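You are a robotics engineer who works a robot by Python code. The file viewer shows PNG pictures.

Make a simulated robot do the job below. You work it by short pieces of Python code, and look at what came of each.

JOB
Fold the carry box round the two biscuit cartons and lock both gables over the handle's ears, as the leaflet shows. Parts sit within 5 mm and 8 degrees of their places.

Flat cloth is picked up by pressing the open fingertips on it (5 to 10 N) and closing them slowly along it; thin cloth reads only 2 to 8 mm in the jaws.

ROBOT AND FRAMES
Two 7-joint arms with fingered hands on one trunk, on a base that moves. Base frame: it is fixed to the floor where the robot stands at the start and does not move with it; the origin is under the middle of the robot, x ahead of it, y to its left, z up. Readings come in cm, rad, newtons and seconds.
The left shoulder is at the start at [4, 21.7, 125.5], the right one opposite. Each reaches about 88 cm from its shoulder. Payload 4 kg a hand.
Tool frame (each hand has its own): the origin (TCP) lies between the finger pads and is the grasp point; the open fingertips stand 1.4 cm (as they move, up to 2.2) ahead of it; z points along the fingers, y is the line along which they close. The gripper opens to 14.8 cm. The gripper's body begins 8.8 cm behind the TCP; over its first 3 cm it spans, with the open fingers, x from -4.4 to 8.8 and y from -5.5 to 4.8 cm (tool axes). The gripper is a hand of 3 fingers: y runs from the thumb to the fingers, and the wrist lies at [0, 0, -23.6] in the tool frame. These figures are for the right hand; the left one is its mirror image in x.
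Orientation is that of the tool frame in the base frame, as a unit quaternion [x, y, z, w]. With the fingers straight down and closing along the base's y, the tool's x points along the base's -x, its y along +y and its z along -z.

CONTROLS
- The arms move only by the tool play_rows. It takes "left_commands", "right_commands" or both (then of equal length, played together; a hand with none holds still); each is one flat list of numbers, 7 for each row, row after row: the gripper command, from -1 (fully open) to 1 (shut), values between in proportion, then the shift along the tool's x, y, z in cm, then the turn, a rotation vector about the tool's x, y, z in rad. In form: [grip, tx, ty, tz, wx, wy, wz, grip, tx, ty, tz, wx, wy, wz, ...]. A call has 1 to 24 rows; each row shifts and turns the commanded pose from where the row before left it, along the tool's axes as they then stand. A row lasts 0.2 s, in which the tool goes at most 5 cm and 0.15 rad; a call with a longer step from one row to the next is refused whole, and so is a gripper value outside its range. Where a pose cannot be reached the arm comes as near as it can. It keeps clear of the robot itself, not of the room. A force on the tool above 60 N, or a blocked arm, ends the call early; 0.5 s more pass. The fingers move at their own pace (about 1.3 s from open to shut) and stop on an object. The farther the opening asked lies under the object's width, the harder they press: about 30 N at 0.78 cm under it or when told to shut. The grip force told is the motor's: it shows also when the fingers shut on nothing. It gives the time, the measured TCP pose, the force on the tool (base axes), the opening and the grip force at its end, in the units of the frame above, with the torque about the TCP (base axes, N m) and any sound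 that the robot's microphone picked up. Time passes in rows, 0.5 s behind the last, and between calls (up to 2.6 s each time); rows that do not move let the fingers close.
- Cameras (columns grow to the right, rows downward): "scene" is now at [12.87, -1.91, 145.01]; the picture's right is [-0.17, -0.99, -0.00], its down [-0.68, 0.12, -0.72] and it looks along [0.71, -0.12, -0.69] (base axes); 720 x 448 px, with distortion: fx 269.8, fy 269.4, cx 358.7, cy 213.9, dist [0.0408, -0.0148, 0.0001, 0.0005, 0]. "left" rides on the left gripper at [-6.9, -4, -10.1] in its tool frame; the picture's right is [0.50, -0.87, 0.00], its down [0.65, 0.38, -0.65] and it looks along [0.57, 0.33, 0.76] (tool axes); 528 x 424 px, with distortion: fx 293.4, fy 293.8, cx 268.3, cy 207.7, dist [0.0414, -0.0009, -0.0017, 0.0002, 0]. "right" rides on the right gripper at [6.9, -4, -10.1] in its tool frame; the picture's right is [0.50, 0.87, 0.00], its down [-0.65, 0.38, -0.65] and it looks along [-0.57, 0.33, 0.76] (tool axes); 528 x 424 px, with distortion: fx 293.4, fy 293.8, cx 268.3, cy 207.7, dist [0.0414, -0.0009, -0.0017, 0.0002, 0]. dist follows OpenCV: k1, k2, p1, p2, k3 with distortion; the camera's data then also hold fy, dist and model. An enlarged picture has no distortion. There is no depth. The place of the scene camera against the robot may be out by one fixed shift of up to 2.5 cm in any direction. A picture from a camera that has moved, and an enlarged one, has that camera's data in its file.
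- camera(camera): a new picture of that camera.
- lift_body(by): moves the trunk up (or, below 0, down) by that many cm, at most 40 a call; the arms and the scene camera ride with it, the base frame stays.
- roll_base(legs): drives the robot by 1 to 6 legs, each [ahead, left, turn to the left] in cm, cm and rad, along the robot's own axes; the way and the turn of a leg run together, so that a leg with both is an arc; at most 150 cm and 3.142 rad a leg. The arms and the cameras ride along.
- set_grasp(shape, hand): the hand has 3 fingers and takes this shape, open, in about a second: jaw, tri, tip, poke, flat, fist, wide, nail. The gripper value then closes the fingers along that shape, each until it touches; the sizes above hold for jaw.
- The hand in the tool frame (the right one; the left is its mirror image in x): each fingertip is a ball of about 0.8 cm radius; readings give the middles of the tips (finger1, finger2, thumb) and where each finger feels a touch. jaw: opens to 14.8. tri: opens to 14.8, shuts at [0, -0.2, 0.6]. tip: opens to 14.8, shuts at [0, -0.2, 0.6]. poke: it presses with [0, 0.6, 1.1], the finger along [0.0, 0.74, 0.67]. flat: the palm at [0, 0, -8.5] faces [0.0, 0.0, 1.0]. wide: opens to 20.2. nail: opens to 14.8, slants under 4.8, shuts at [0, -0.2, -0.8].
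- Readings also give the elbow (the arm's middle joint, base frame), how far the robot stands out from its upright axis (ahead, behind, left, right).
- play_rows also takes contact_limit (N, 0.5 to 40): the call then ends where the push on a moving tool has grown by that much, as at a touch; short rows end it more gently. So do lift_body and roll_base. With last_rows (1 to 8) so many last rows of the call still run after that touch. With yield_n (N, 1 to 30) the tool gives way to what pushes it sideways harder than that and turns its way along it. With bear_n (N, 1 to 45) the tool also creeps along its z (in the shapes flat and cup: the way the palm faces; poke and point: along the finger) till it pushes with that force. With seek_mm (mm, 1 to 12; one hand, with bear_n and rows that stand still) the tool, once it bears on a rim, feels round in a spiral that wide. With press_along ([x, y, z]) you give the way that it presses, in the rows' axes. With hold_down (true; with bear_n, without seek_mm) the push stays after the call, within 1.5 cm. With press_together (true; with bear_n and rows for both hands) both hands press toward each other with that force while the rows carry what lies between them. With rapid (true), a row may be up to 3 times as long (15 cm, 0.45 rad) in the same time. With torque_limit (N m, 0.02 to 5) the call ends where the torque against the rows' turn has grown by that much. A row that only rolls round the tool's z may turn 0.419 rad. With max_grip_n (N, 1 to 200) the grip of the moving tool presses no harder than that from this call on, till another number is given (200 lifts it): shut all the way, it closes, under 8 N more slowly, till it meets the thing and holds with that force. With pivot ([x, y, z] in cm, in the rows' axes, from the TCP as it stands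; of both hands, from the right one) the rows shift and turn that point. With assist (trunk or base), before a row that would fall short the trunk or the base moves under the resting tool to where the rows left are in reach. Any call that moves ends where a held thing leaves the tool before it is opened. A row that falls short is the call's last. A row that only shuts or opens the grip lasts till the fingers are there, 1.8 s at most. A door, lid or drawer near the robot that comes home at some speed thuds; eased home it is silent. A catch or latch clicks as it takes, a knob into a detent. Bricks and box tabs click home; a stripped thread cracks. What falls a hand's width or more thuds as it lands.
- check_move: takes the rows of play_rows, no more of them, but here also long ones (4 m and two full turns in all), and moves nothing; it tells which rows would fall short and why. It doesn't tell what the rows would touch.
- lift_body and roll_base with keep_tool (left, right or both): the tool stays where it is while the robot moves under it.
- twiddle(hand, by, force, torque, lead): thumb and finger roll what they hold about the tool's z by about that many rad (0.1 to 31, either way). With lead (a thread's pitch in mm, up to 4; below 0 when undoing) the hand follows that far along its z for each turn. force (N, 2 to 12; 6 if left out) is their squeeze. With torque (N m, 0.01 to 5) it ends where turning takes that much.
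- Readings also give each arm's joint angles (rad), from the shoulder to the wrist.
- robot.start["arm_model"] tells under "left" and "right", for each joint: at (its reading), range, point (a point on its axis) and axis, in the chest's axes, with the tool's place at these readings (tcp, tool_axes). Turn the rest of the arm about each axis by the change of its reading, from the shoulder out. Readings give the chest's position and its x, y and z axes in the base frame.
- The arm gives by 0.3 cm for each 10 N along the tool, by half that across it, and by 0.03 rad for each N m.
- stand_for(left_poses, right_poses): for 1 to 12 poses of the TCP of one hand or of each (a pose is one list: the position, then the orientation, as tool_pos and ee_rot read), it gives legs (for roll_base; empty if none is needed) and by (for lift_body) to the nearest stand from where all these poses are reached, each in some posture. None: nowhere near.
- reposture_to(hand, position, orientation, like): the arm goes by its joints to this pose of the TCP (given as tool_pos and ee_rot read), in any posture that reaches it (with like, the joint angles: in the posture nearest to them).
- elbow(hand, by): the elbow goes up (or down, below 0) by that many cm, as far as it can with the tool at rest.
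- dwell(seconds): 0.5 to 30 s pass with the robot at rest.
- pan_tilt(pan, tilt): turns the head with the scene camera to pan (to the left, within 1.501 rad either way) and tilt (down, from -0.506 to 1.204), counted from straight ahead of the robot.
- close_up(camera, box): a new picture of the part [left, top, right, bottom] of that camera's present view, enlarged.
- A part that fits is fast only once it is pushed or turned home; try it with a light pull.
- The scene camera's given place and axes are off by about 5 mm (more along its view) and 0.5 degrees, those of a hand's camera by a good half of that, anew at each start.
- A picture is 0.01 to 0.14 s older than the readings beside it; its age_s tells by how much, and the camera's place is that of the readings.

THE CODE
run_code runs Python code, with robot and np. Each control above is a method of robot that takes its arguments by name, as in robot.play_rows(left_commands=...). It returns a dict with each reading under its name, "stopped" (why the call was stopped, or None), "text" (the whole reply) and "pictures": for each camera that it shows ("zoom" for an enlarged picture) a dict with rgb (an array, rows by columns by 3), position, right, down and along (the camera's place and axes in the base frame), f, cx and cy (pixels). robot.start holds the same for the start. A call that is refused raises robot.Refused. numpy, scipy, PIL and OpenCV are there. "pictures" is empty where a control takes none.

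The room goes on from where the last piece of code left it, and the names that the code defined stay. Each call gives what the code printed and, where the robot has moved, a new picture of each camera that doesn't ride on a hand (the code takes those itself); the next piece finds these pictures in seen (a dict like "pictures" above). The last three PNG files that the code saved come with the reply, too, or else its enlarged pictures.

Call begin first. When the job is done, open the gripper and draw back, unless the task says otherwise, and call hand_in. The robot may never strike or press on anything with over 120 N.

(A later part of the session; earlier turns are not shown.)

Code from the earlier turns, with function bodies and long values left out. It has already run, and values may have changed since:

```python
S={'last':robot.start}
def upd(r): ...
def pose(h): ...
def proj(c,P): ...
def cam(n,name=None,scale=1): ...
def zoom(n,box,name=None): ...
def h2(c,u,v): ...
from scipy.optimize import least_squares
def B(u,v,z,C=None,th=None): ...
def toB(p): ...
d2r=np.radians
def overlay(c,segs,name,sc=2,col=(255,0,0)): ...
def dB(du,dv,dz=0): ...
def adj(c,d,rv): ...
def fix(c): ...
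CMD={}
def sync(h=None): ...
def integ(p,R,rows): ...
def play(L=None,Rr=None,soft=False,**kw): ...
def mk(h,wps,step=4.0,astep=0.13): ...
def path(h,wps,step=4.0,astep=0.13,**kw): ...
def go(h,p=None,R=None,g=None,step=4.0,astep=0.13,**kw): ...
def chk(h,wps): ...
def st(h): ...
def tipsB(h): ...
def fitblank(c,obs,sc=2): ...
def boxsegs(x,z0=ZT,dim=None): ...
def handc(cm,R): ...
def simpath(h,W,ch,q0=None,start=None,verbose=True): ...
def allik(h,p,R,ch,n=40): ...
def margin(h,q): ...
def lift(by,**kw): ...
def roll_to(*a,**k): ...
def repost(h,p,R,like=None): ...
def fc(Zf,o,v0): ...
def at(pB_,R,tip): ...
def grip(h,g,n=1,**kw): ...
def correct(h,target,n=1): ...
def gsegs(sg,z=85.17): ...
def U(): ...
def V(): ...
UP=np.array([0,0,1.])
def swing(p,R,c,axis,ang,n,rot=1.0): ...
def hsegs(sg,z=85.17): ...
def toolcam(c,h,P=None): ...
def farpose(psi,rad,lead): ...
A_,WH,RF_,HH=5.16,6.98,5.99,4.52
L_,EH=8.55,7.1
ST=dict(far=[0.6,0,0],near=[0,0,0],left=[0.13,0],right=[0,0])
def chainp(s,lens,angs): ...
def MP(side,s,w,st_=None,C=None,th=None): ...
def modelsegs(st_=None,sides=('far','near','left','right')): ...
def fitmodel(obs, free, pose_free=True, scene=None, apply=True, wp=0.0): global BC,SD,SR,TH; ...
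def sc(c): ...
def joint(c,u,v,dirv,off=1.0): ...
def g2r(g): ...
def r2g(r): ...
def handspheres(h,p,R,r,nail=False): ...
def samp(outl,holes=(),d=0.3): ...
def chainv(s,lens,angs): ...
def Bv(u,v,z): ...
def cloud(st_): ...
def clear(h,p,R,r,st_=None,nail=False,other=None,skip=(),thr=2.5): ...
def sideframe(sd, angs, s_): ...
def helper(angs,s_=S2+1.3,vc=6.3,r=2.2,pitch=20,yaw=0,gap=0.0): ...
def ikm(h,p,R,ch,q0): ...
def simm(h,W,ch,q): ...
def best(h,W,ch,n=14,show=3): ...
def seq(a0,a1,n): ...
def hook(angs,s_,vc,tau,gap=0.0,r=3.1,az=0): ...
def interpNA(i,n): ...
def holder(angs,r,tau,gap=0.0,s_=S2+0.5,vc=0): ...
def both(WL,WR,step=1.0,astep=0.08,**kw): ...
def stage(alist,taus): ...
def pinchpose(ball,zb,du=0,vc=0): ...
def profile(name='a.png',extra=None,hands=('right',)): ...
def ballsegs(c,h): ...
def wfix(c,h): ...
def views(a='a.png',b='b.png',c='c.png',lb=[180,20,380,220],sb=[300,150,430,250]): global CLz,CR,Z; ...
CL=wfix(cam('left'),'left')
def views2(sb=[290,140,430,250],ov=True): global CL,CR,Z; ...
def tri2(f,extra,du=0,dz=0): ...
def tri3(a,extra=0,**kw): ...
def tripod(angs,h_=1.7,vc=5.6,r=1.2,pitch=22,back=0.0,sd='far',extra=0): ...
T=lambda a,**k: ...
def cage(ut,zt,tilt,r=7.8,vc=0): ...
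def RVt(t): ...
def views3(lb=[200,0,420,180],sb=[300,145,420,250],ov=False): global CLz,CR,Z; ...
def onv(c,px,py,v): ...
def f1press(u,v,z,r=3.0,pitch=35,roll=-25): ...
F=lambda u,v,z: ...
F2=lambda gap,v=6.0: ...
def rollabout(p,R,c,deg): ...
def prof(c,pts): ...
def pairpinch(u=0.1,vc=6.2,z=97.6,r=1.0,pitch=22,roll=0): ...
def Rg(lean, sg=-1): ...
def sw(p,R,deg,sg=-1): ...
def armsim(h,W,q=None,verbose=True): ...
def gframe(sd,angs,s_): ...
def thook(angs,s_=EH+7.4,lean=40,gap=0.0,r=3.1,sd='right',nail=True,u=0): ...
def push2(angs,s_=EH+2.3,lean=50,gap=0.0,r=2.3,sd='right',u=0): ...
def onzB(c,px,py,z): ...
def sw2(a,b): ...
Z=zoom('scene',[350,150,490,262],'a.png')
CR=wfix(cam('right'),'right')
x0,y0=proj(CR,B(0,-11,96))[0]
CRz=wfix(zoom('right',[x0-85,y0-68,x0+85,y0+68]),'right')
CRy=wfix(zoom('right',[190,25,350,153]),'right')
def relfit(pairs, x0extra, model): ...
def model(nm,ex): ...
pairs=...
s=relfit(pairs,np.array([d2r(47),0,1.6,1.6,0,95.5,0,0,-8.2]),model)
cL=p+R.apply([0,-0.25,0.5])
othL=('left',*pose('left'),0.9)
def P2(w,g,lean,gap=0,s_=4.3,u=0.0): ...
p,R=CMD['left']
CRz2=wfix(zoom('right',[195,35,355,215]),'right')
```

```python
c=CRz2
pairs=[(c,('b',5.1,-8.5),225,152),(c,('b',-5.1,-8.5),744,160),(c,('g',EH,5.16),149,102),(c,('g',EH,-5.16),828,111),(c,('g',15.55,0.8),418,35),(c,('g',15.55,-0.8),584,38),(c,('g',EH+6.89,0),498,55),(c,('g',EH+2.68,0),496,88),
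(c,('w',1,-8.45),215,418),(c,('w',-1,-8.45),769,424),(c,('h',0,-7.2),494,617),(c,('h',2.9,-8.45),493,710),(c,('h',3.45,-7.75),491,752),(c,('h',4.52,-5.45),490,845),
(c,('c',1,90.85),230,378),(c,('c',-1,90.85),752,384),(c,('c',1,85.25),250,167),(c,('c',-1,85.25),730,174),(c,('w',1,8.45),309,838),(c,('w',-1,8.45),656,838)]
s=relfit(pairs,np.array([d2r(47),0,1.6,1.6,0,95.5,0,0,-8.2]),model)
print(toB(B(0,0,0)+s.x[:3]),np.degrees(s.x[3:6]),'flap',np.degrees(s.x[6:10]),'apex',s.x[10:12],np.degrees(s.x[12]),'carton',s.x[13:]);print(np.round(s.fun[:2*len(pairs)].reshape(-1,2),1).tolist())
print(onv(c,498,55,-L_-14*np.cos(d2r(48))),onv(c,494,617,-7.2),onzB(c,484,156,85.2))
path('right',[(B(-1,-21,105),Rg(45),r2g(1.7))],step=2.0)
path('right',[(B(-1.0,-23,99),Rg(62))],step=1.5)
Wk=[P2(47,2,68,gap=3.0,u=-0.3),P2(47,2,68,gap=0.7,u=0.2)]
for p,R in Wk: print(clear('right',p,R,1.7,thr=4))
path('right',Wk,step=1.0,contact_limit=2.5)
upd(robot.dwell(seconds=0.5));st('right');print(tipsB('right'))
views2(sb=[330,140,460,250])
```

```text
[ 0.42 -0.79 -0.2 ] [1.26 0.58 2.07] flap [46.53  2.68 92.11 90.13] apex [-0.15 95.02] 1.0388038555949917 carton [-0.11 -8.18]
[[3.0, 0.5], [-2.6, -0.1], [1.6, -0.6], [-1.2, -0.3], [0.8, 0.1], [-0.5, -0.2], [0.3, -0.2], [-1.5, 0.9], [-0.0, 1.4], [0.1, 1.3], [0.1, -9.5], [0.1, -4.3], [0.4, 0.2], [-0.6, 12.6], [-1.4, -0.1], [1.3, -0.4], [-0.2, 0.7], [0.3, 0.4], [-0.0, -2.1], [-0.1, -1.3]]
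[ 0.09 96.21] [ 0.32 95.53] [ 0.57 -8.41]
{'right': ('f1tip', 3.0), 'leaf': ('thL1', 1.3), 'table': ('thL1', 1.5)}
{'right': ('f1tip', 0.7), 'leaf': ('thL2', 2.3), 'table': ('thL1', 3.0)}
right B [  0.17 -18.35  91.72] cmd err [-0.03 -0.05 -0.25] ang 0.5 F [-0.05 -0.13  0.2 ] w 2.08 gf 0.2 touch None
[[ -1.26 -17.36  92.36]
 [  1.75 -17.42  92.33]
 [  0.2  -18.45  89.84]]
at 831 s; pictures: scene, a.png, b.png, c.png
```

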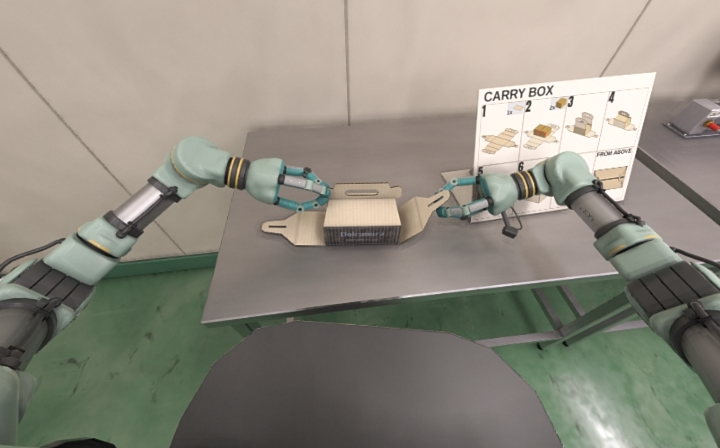

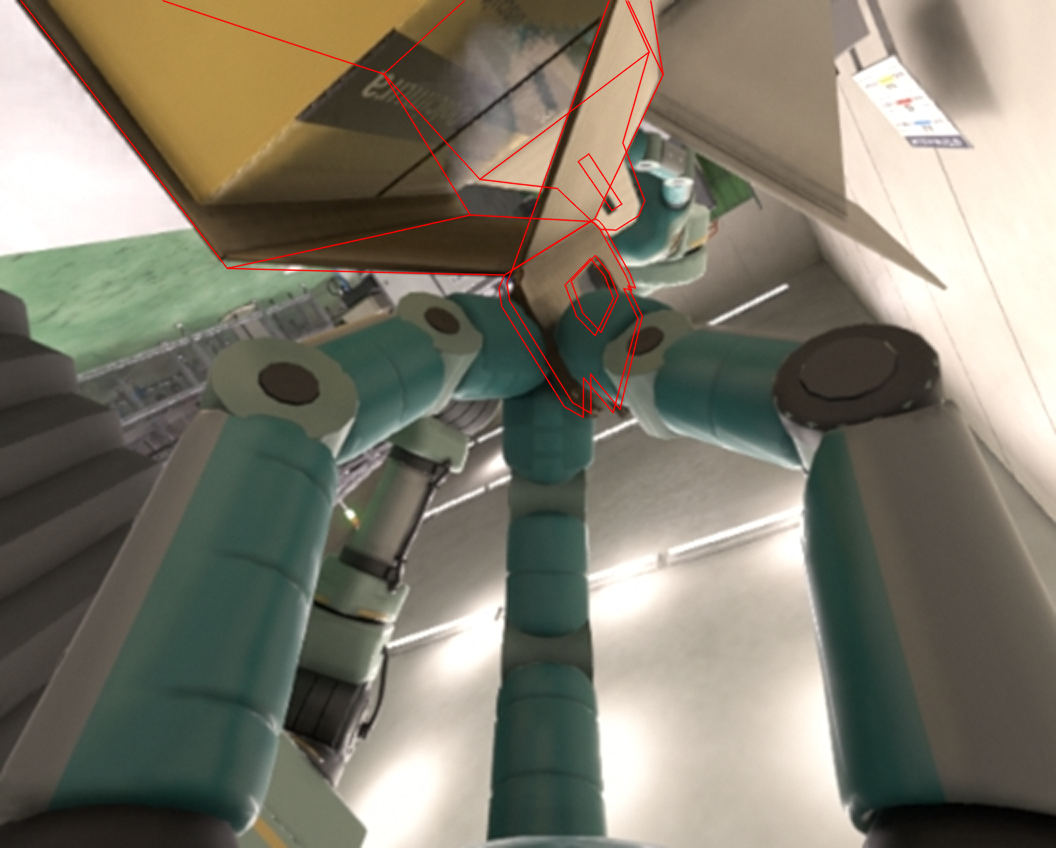

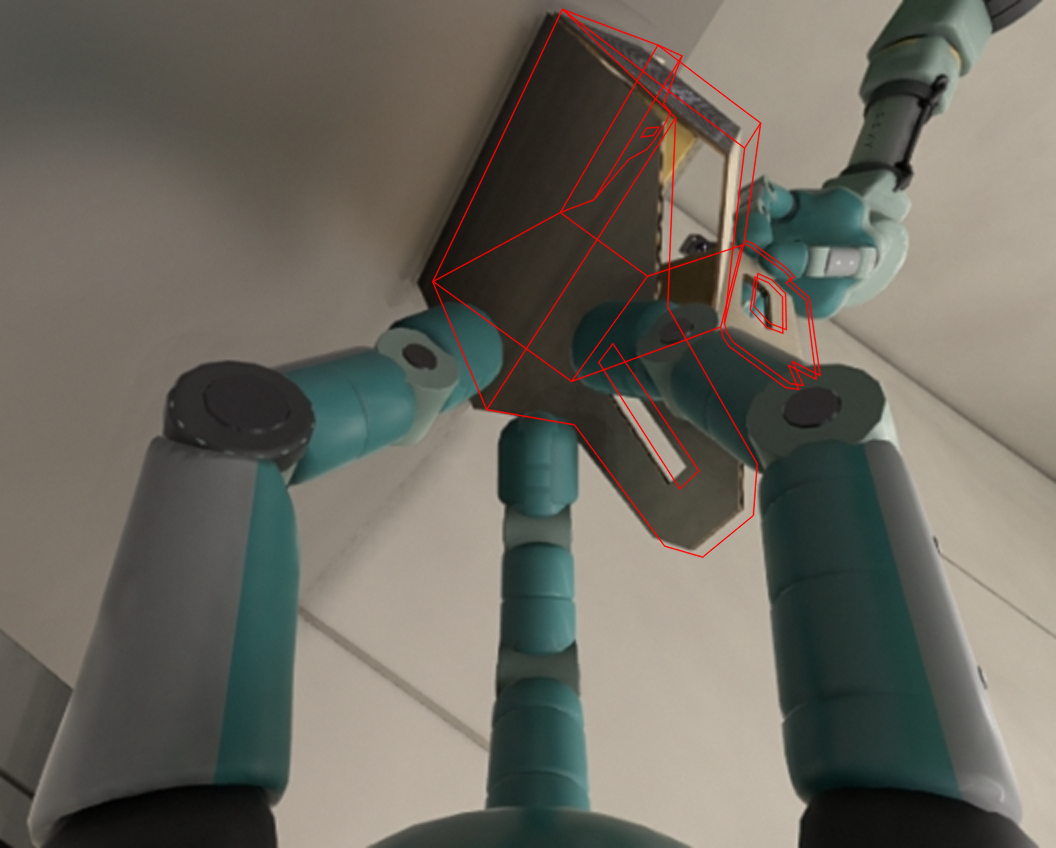

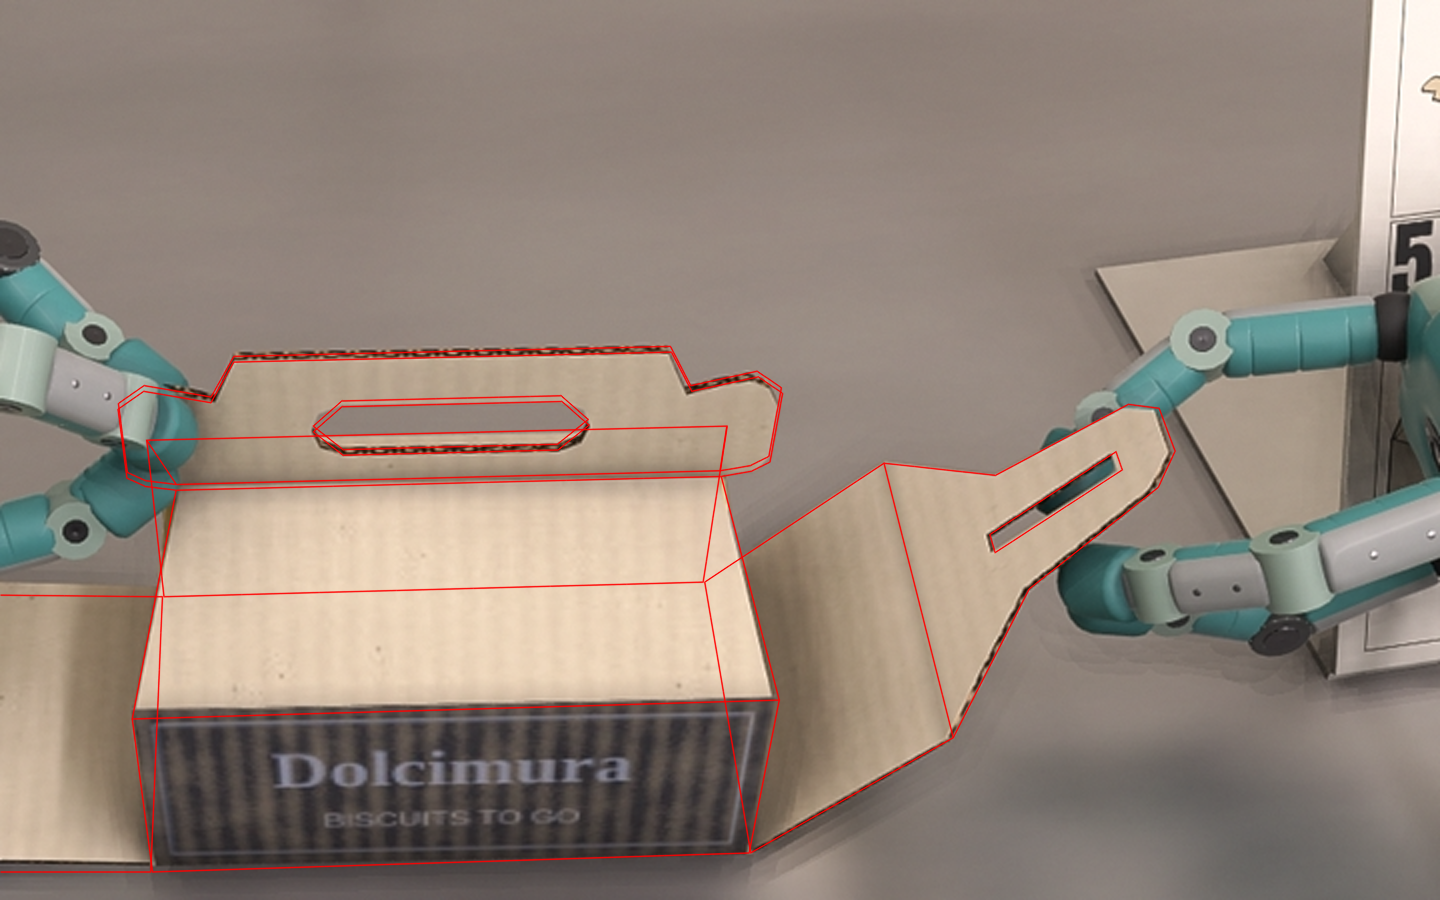

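```python
Wk=[P2(w,2+4*min(1,(w-47)/15),68-20*(w-47)/39,u=0.25) for w in np.linspace(47,84,16)]
path('right',Wk)
upd(robot.dwell(seconds=0.5));st('right');st('left');print(tipsB('right'))
ST['right']=[d2r(84),d2r(6)]
def views4(sb=[345,160,435,235],rb=None):
    global CR,CRz,Z,CL
    CR=wfix(cam('right'),'right');overlay(CR,[],'a.png')
    x,y=proj(CR,B(0,-8.5,97))[0]
    CRz=wfix(zoom('right',rb or [x-70,y-56,x+70,y+56]),'right');overlay(CRz,[],'b.png')
    Z=zoom('scene',sb);overlay(fix(Z),[],'c.png')
views4()
```

```text
right B [  0.27 -11.31  96.14] cmd err [ 0.02 -0.11 -0.12] ang 0.4 F [0.07 0.07 0.03] w 2.08 gf 0.1 touch None
left B [-0.28  8.22 97.53] cmd err [-0.2  -0.06 -0.18] ang 0.2 F [-0.42 -0.14  2.6 ] w 1.47 gf 16.1 touch [[-0.56, -0.07, 0.4], [0.48, -0.27, 0.53], [0.05, -0.78, 0.31]]
[[ -1.15 -10.17  96.42]
 [  1.85 -10.24  96.42]
 [  0.32 -12.02  94.4 ]]
at 836 s; pictures: scene, a.png, b.png, c.png
```

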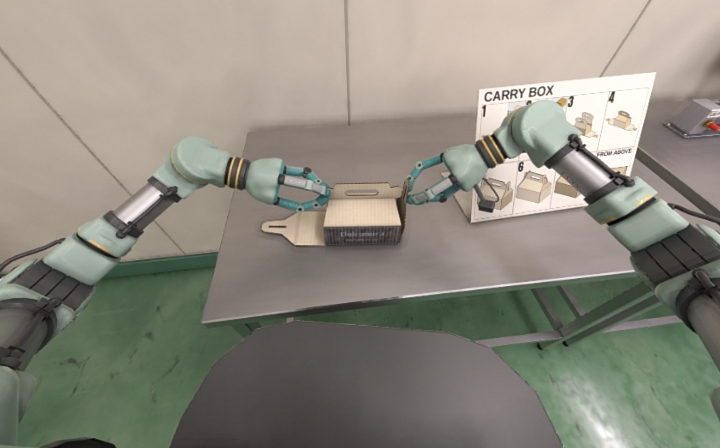

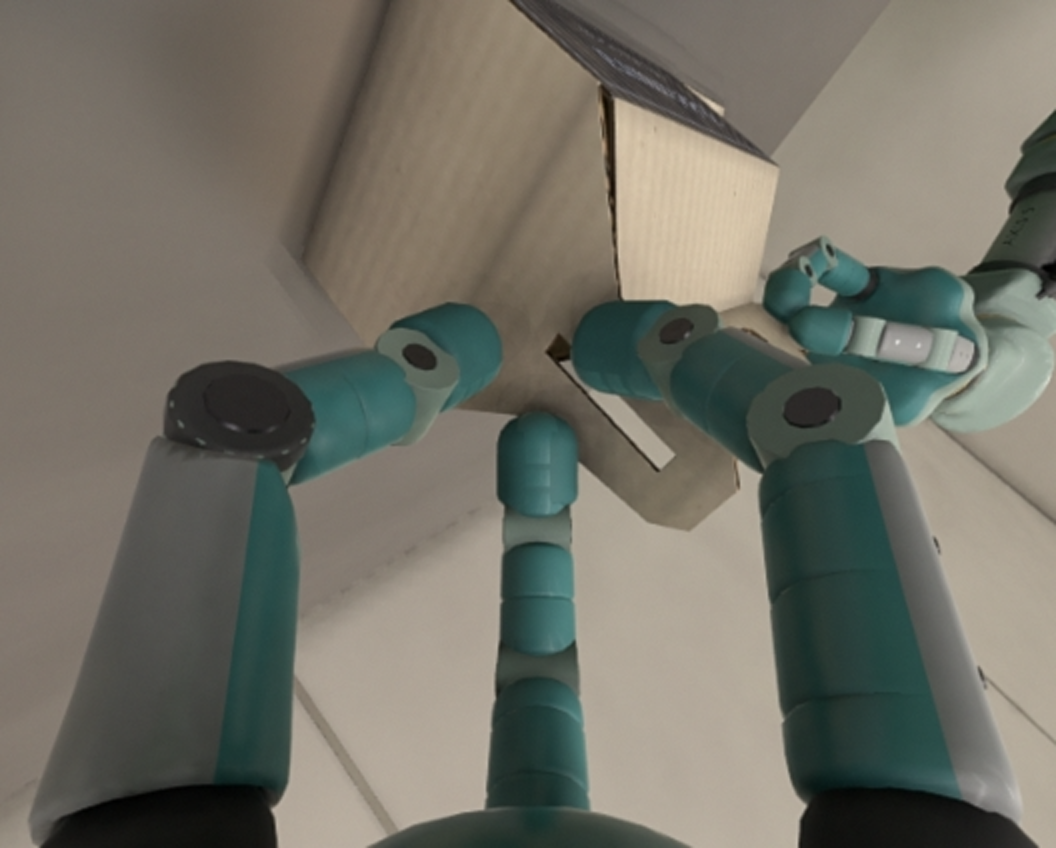

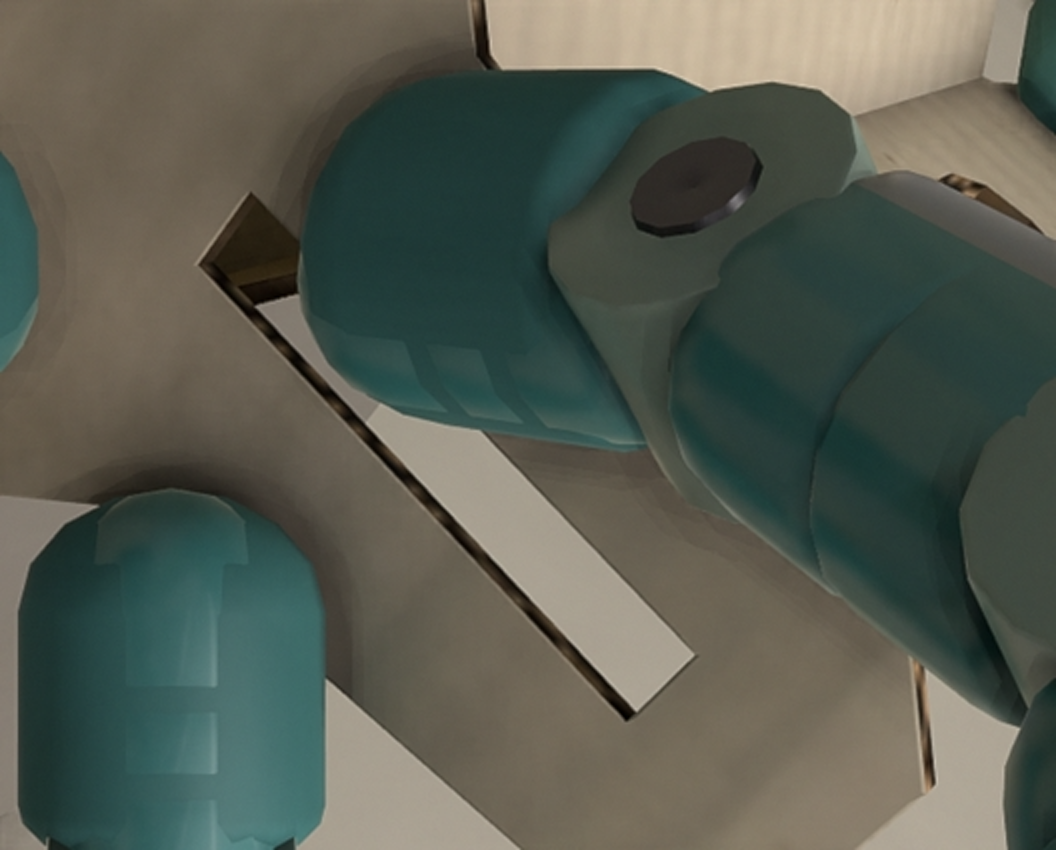

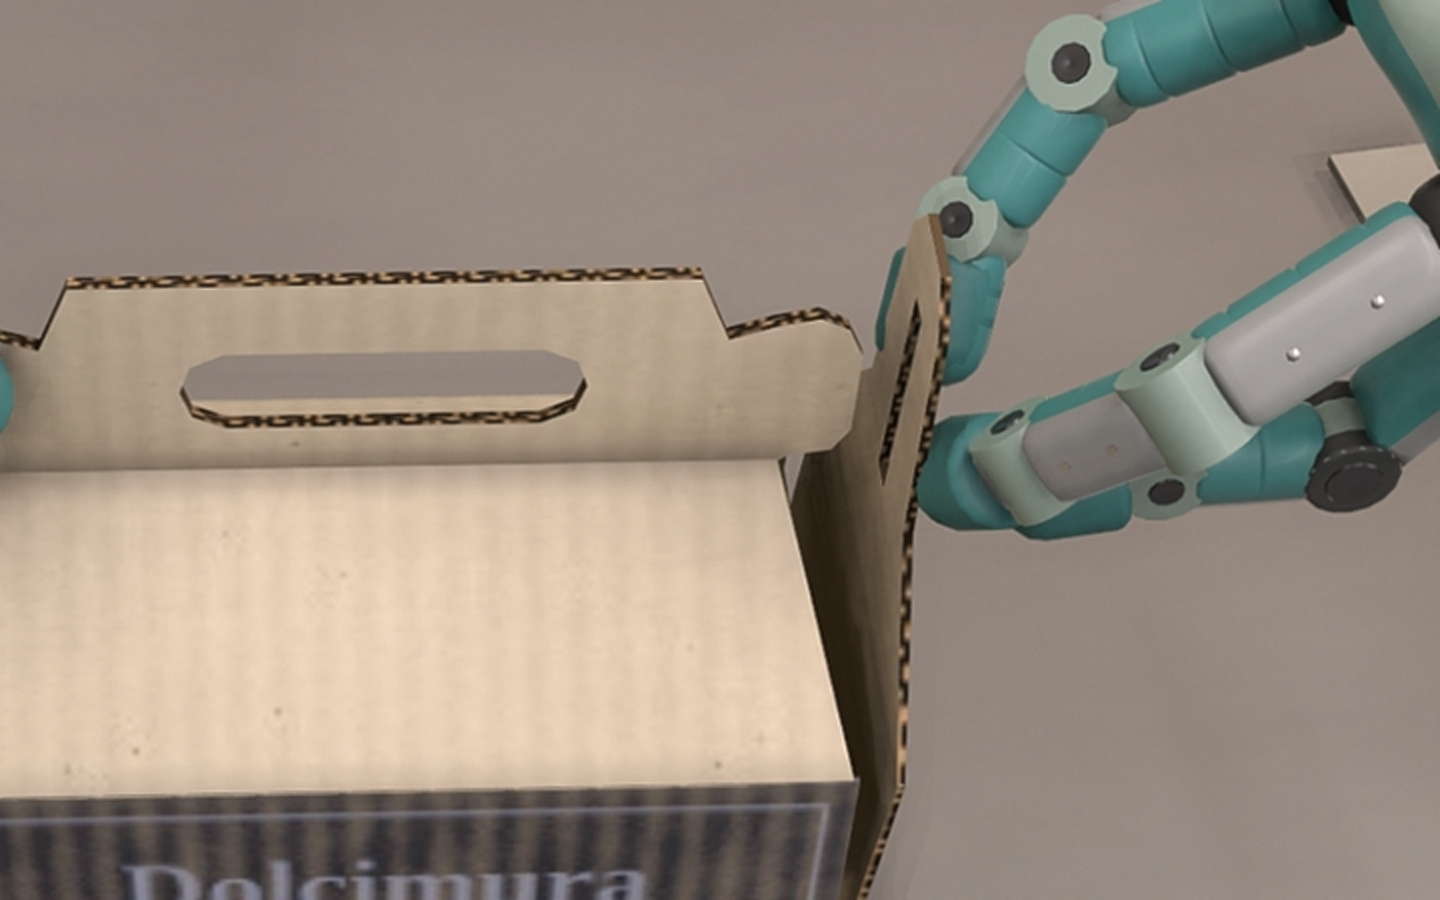

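```python
for v_ in(-9.2,-9.5):
    o=prof(CRz,[('slot low near',251,193,v_),('slot low far',199,264,v_),('slot top near',697,655,v_),('slot top far',628,719,v_),('tongue near',935,787,v_)])
print(S['last']['right_fingertips'])
```

```text
slot low near [-0.08 94.66]
slot low far [ 0.59 94.64]
slot top near [-0.02 98.84]
slot top far [ 0.65 98.82]
tongue near [ -0.53 100.34]
slot low near [-0.24 94.78]
slot low far [ 0.41 94.76]
slot top near [-0.18 98.86]
slot top far [ 0.47 98.84]
tongue near [ -0.68 100.33]
[[1.42, 0.96, 0.69], [-1.58, 0.91, 0.62], [-0.04, -1.78, 0.6]]
at 836 s; pictures: none, as the robot has not moved
```

```python
Wk=[P2(w,g,47,u=0.12) for w,g in[(85.5,6),(87,6),(88.5,6.5),(90,7),(90,9.5),(90,12)]]
for w in Wk:
    r=path('right',[w],step=0.15,contact_limit=3.0,soft=True)
    if r['stopped']: break
    r=upd(robot.dwell(seconds=0.5));print(tipsB('right')[0],r['right_mean force'],r['left_mean force'])
    if np.linalg.norm(r['right_mean force'])>3.0: break
st('right');st('left')
views4()
```

```text
[-1.34 -9.82 96.57] [-0.15, -0.07, -0.17] [-0.4, 0.06, 2.82]
[-1.31 -9.54 96.62] [0.01, -0.42, 0.14] [-0.33, -0.29, 2.54]
[-1.31 -9.09 96.46] [-0.15, 0.05, 0.49] [0.02, 0.07, 2.52]
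[-1.42 -8.91 96.57] [-0.15, -0.39, -0.53] [-0.37, 0.68, 2.35]
[-1.28 -8.64 96.49] [-0.12, -1.84, 0.7] [-0.16, 0.65, 2.6]
[-1.53 -8.73 96.62] [0.11, -4.77, 0.41] [0.17, 2.69, 1.74]
right B [ 0.09 -9.73 96.37] cmd err [-0.03 -0.18 -0.06] ang 0.2 F [ 0.11 -4.77  0.41] w 2.01 gf 0.0 touch [[1.22, 1.18, 1.53], [-1.18, 1.27, 1.45], None]
left B [-0.21  8.31 97.7 ] cmd err [-0.13  0.03 -0.01] ang 0.2 F [0.17 2.69 1.74] w 1.47 gf 16.3 touch [[-0.58, -0.04, 0.5], [0.47, -0.13, 0.49], [-0.08, -0.76, 0.32]]
at 844 s; pictures: scene, a.png, b.png, c.png
```

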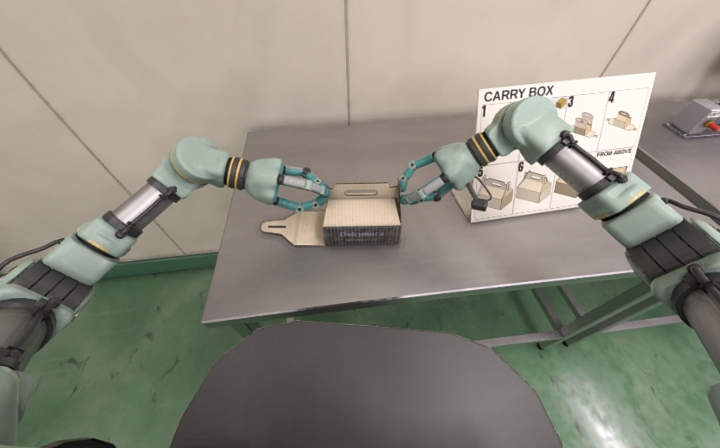

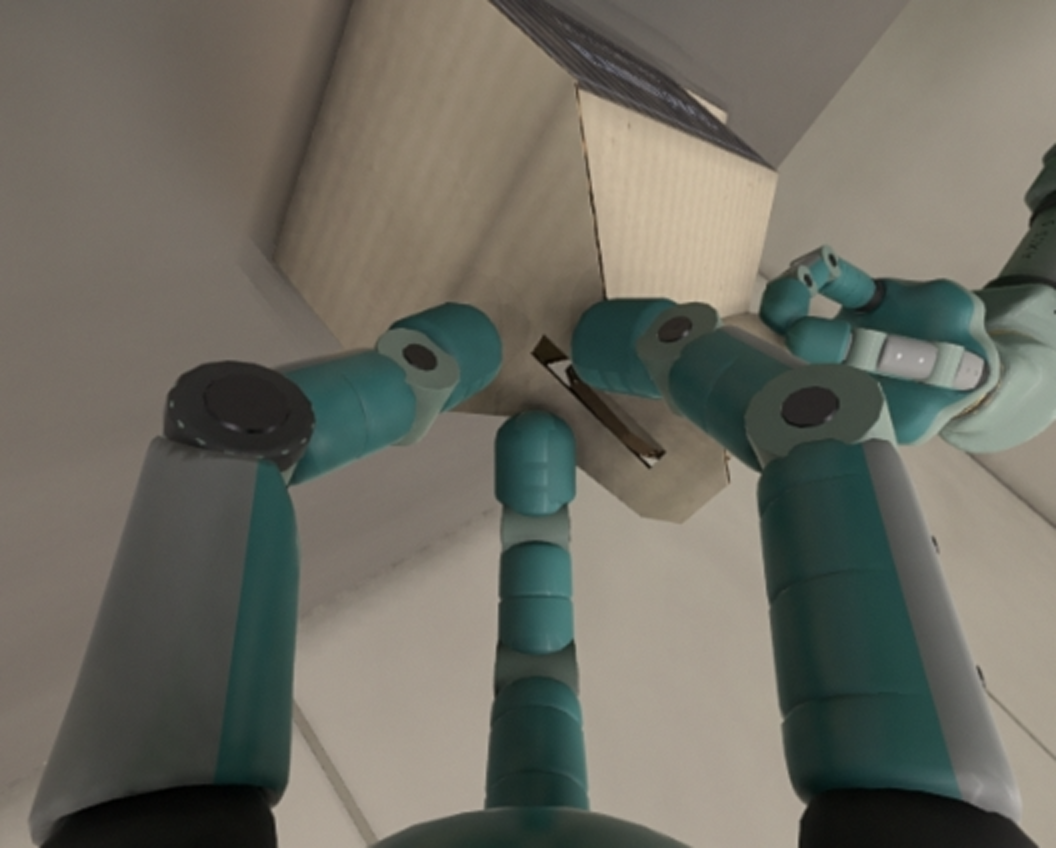

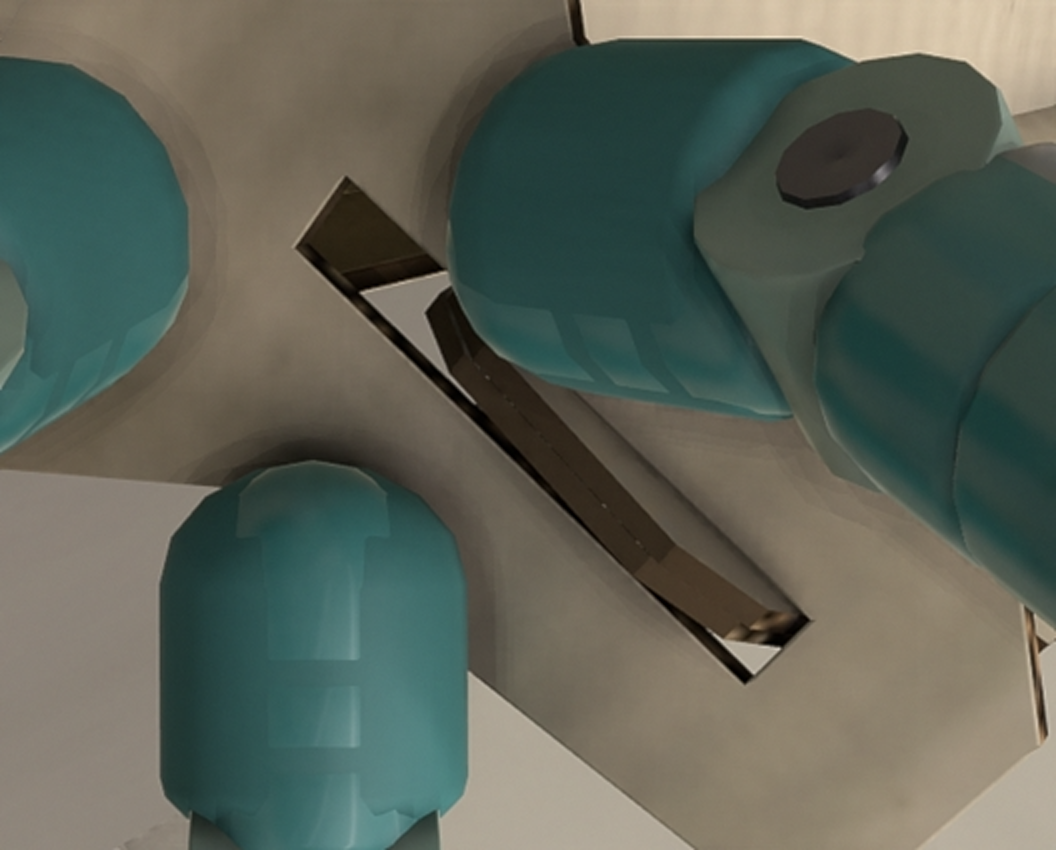

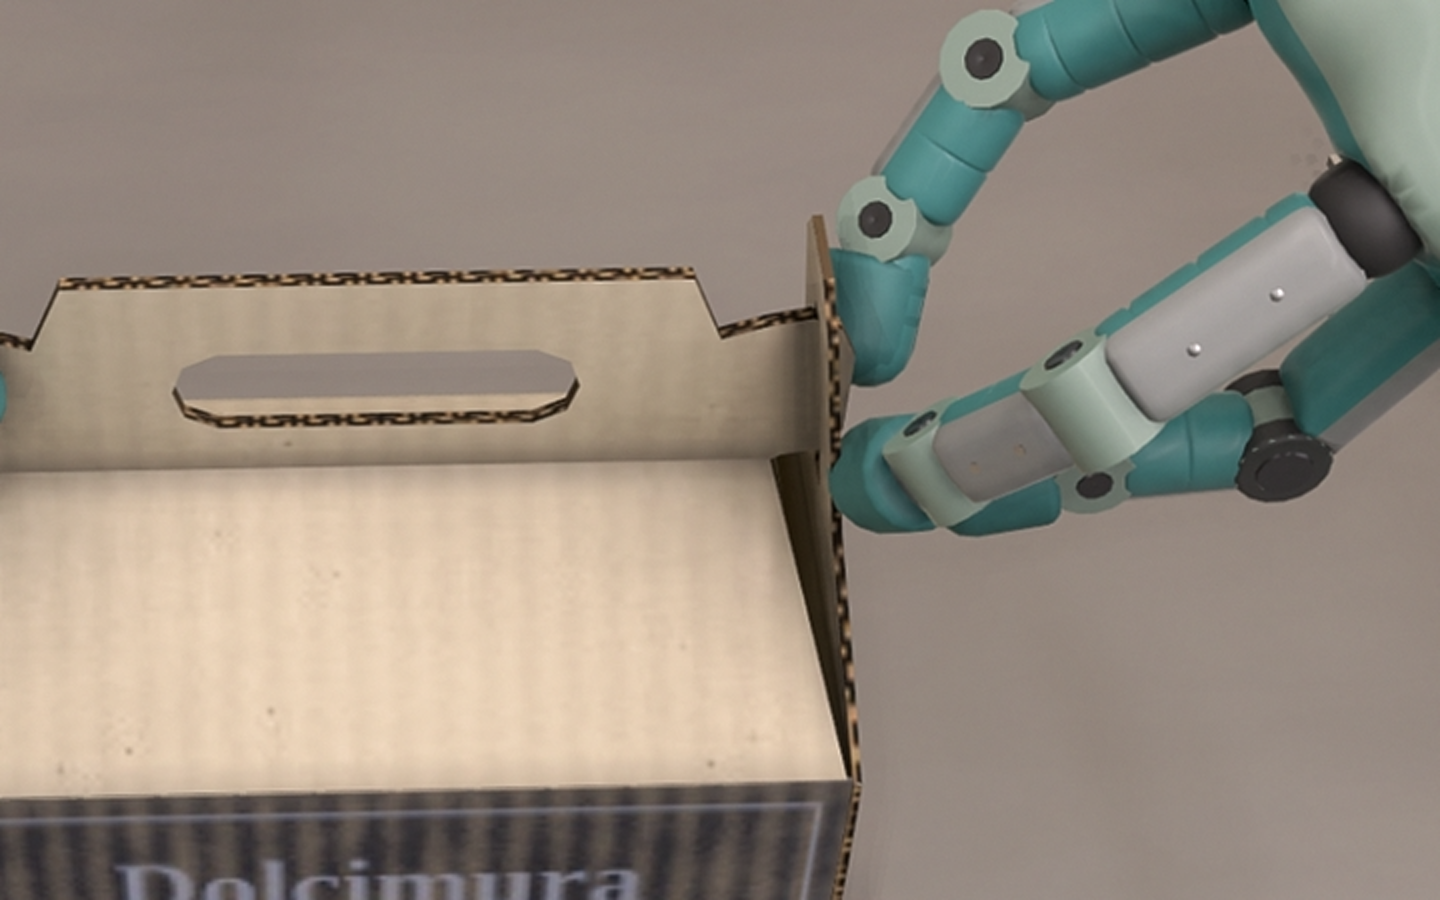

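```python
p,R=CMD['left']
for dz in(0.15,0.3,0.45):
    go('left',p-UP*dz,R,step=0.08);r=upd(robot.dwell(seconds=0.5));print(dz,toB(pose('left')[0]),r['right_mean force'],r['left_mean force'],[l for l in r['text'].split('\n') if 'sound' in l])
    if np.linalg.norm(r['right_mean force'])<1.8: break
views4()
```

```text
0.15 [-0.09  8.35 97.54] [-0.02, 0.12, 0.58] [-0.9, 2.51, 4.05] []
at 846 s; pictures: scene, a.png, b.png, c.png
```

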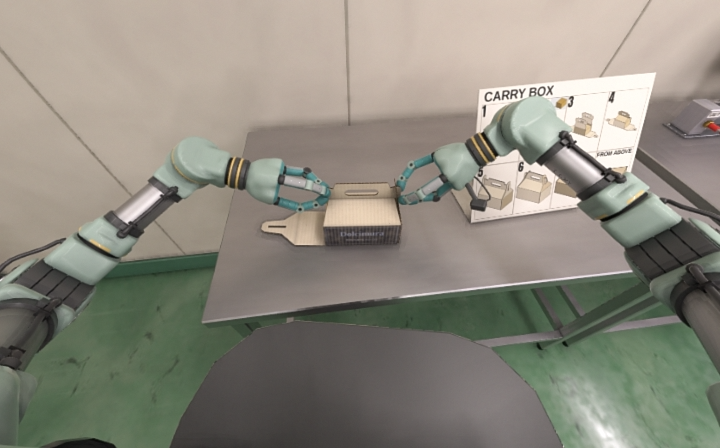

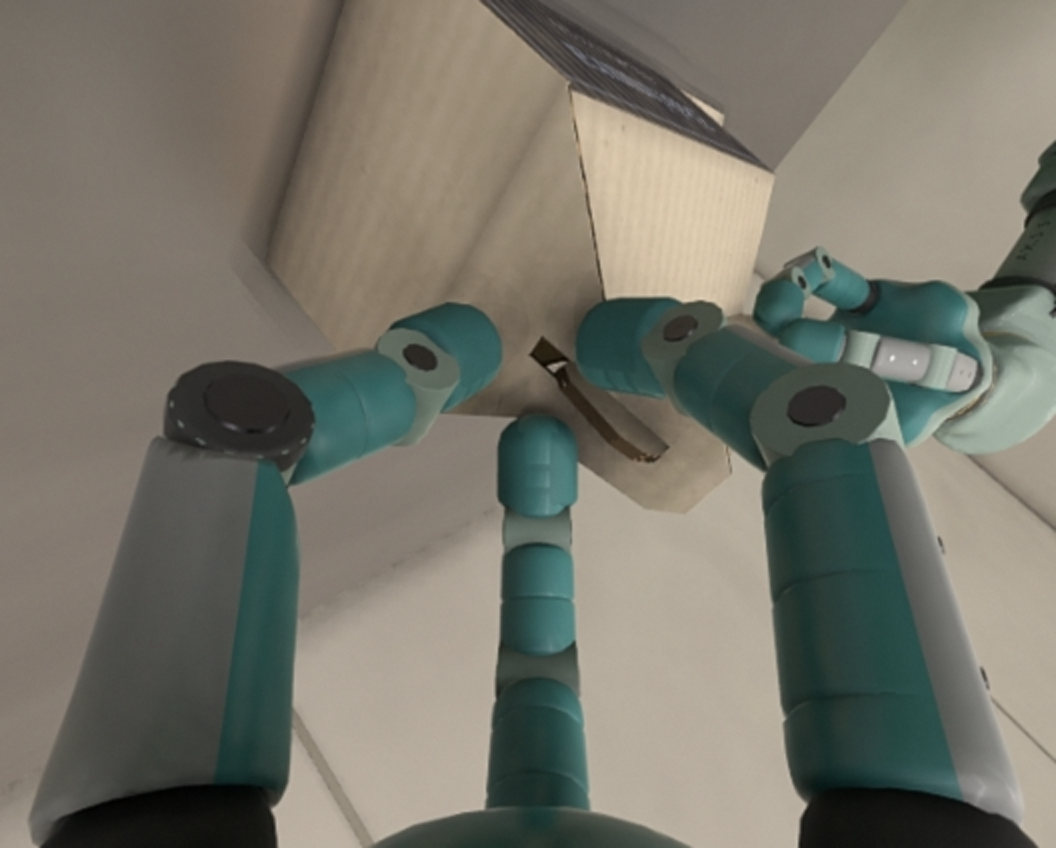

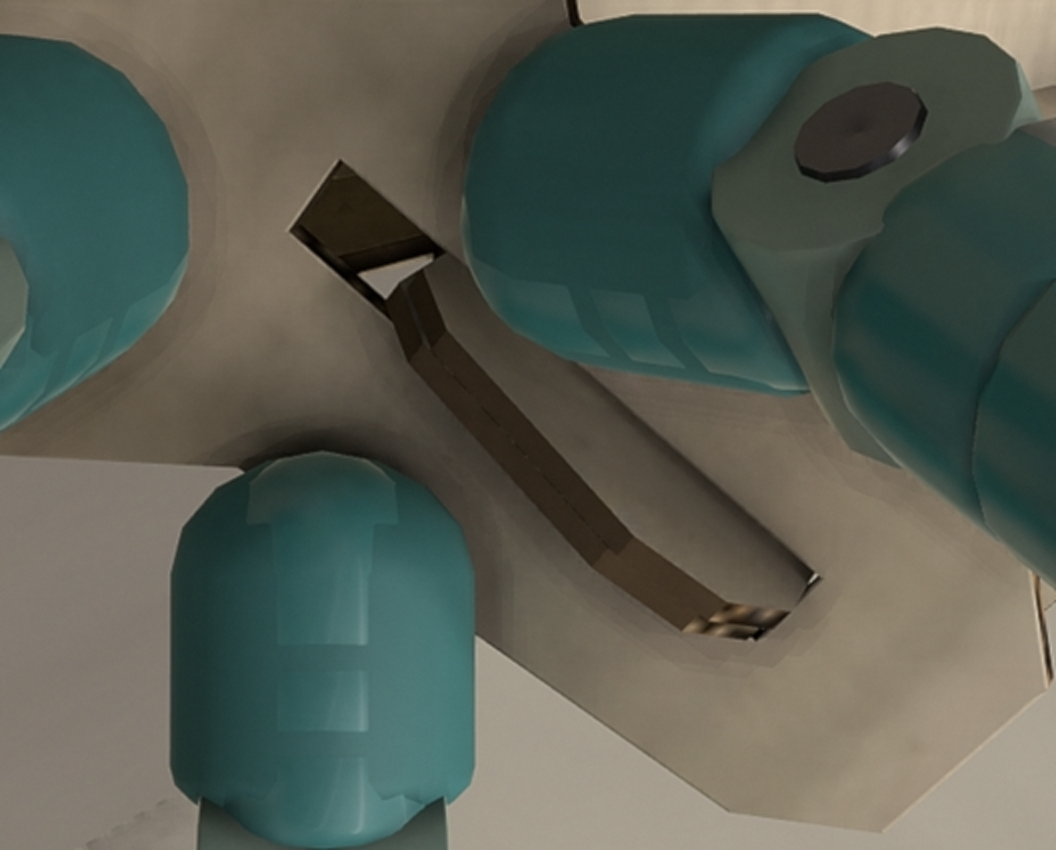

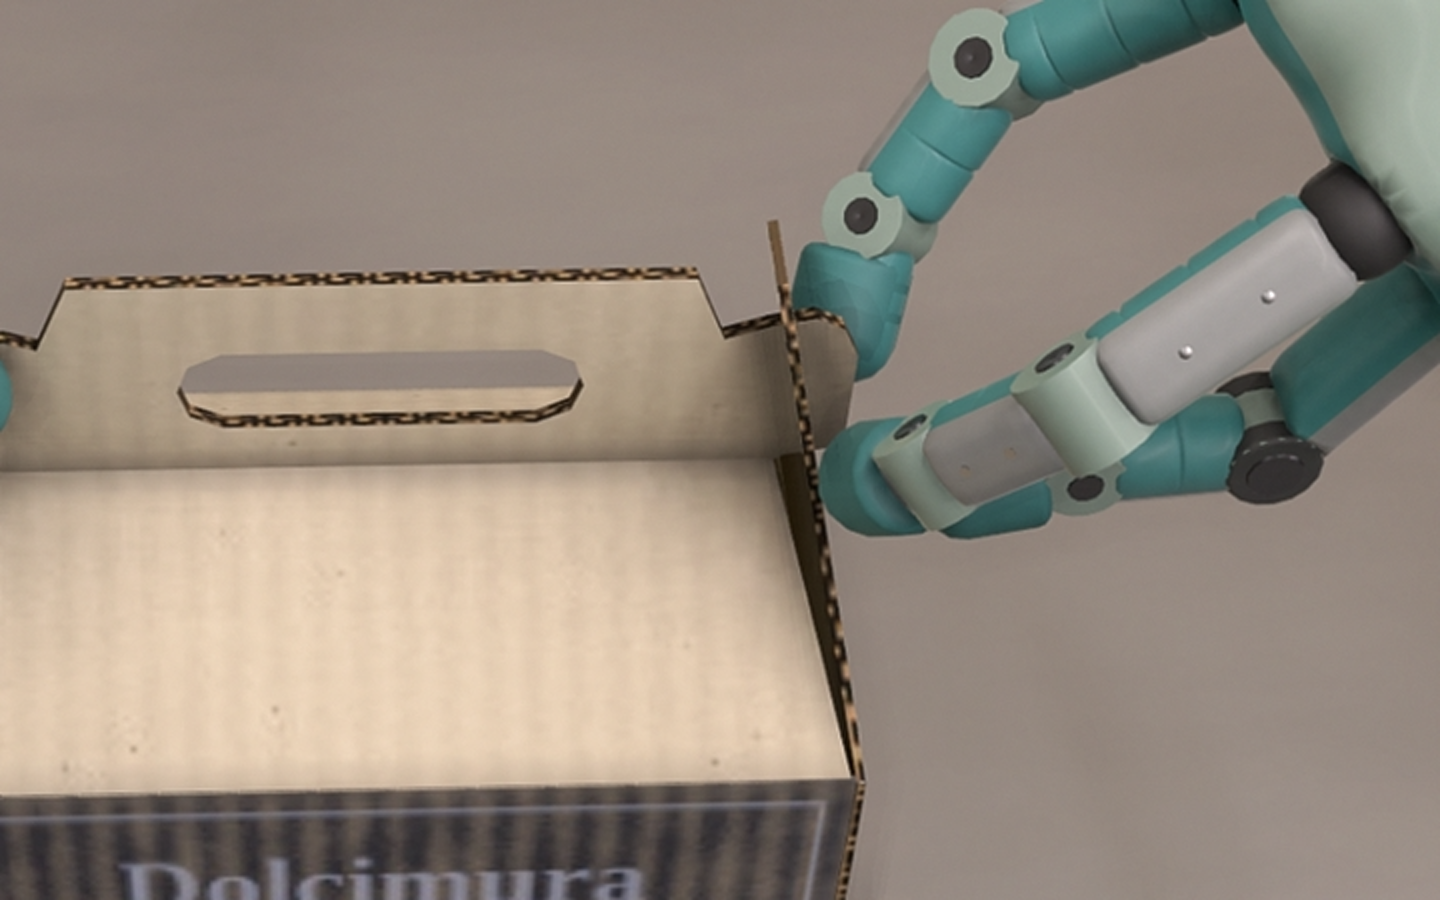

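```python
for g_,l in[(15,45),(18,44),(21,43),(23.5,42),(25.5,42),(27.5,42)]:
    r=path('right',[P2(90,g_,l,u=0.12)],step=0.12,contact_limit=4.0,soft=True)
    snd=[x for x in r['text'].split('\n') if 'sound' in x.lower() or 'click' in x.lower()]
    if r['stopped']: break
    r=upd(robot.dwell(seconds=0.5));print(g_,tipsB('right')[0],r['right_mean force'],r['left_mean force'],snd)
    if np.linalg.norm(r['right_mean force'])>4.0: break
st('right');st('left')
views4()
```

```text
15 [-1.24 -8.35 96.58] [-0.34, -1.28, 0.13] [-0.74, 2.03, 3.73] []
18 [-1.33 -8.06 96.65] [0.05, -0.83, -0.07] [-0.41, 1.98, 3.87] ['heard: click, click']
21 [-1.36 -7.87 96.68] [0.96, -2.56, 1.72] [-0.74, 2.69, 3.78] []
23.5 [-1.45 -7.81 96.68] [0.86, -5.13, 1.08] [-1.02, 3.39, 3.52] []
right B [ 0.13 -8.9  96.48] cmd err [ 0.01 -0.2   0.05] ang 0.4 F [ 0.86 -5.13  1.08] w 2.05 gf 0.0 touch [[1.18, 1.26, 1.51], [-1.16, 1.19, 1.52], None]
left B [-0.08  8.33 97.54] cmd err [-0.    0.05 -0.02] ang 0.2 F [-1.02  3.39  3.52] w 1.47 gf 16.3 touch [[-0.51, -0.09, 0.49], [0.51, -0.21, 0.5], [-0.01, -0.66, 0.28]]
at 852 s; pictures: scene, a.png, b.png, c.png
```

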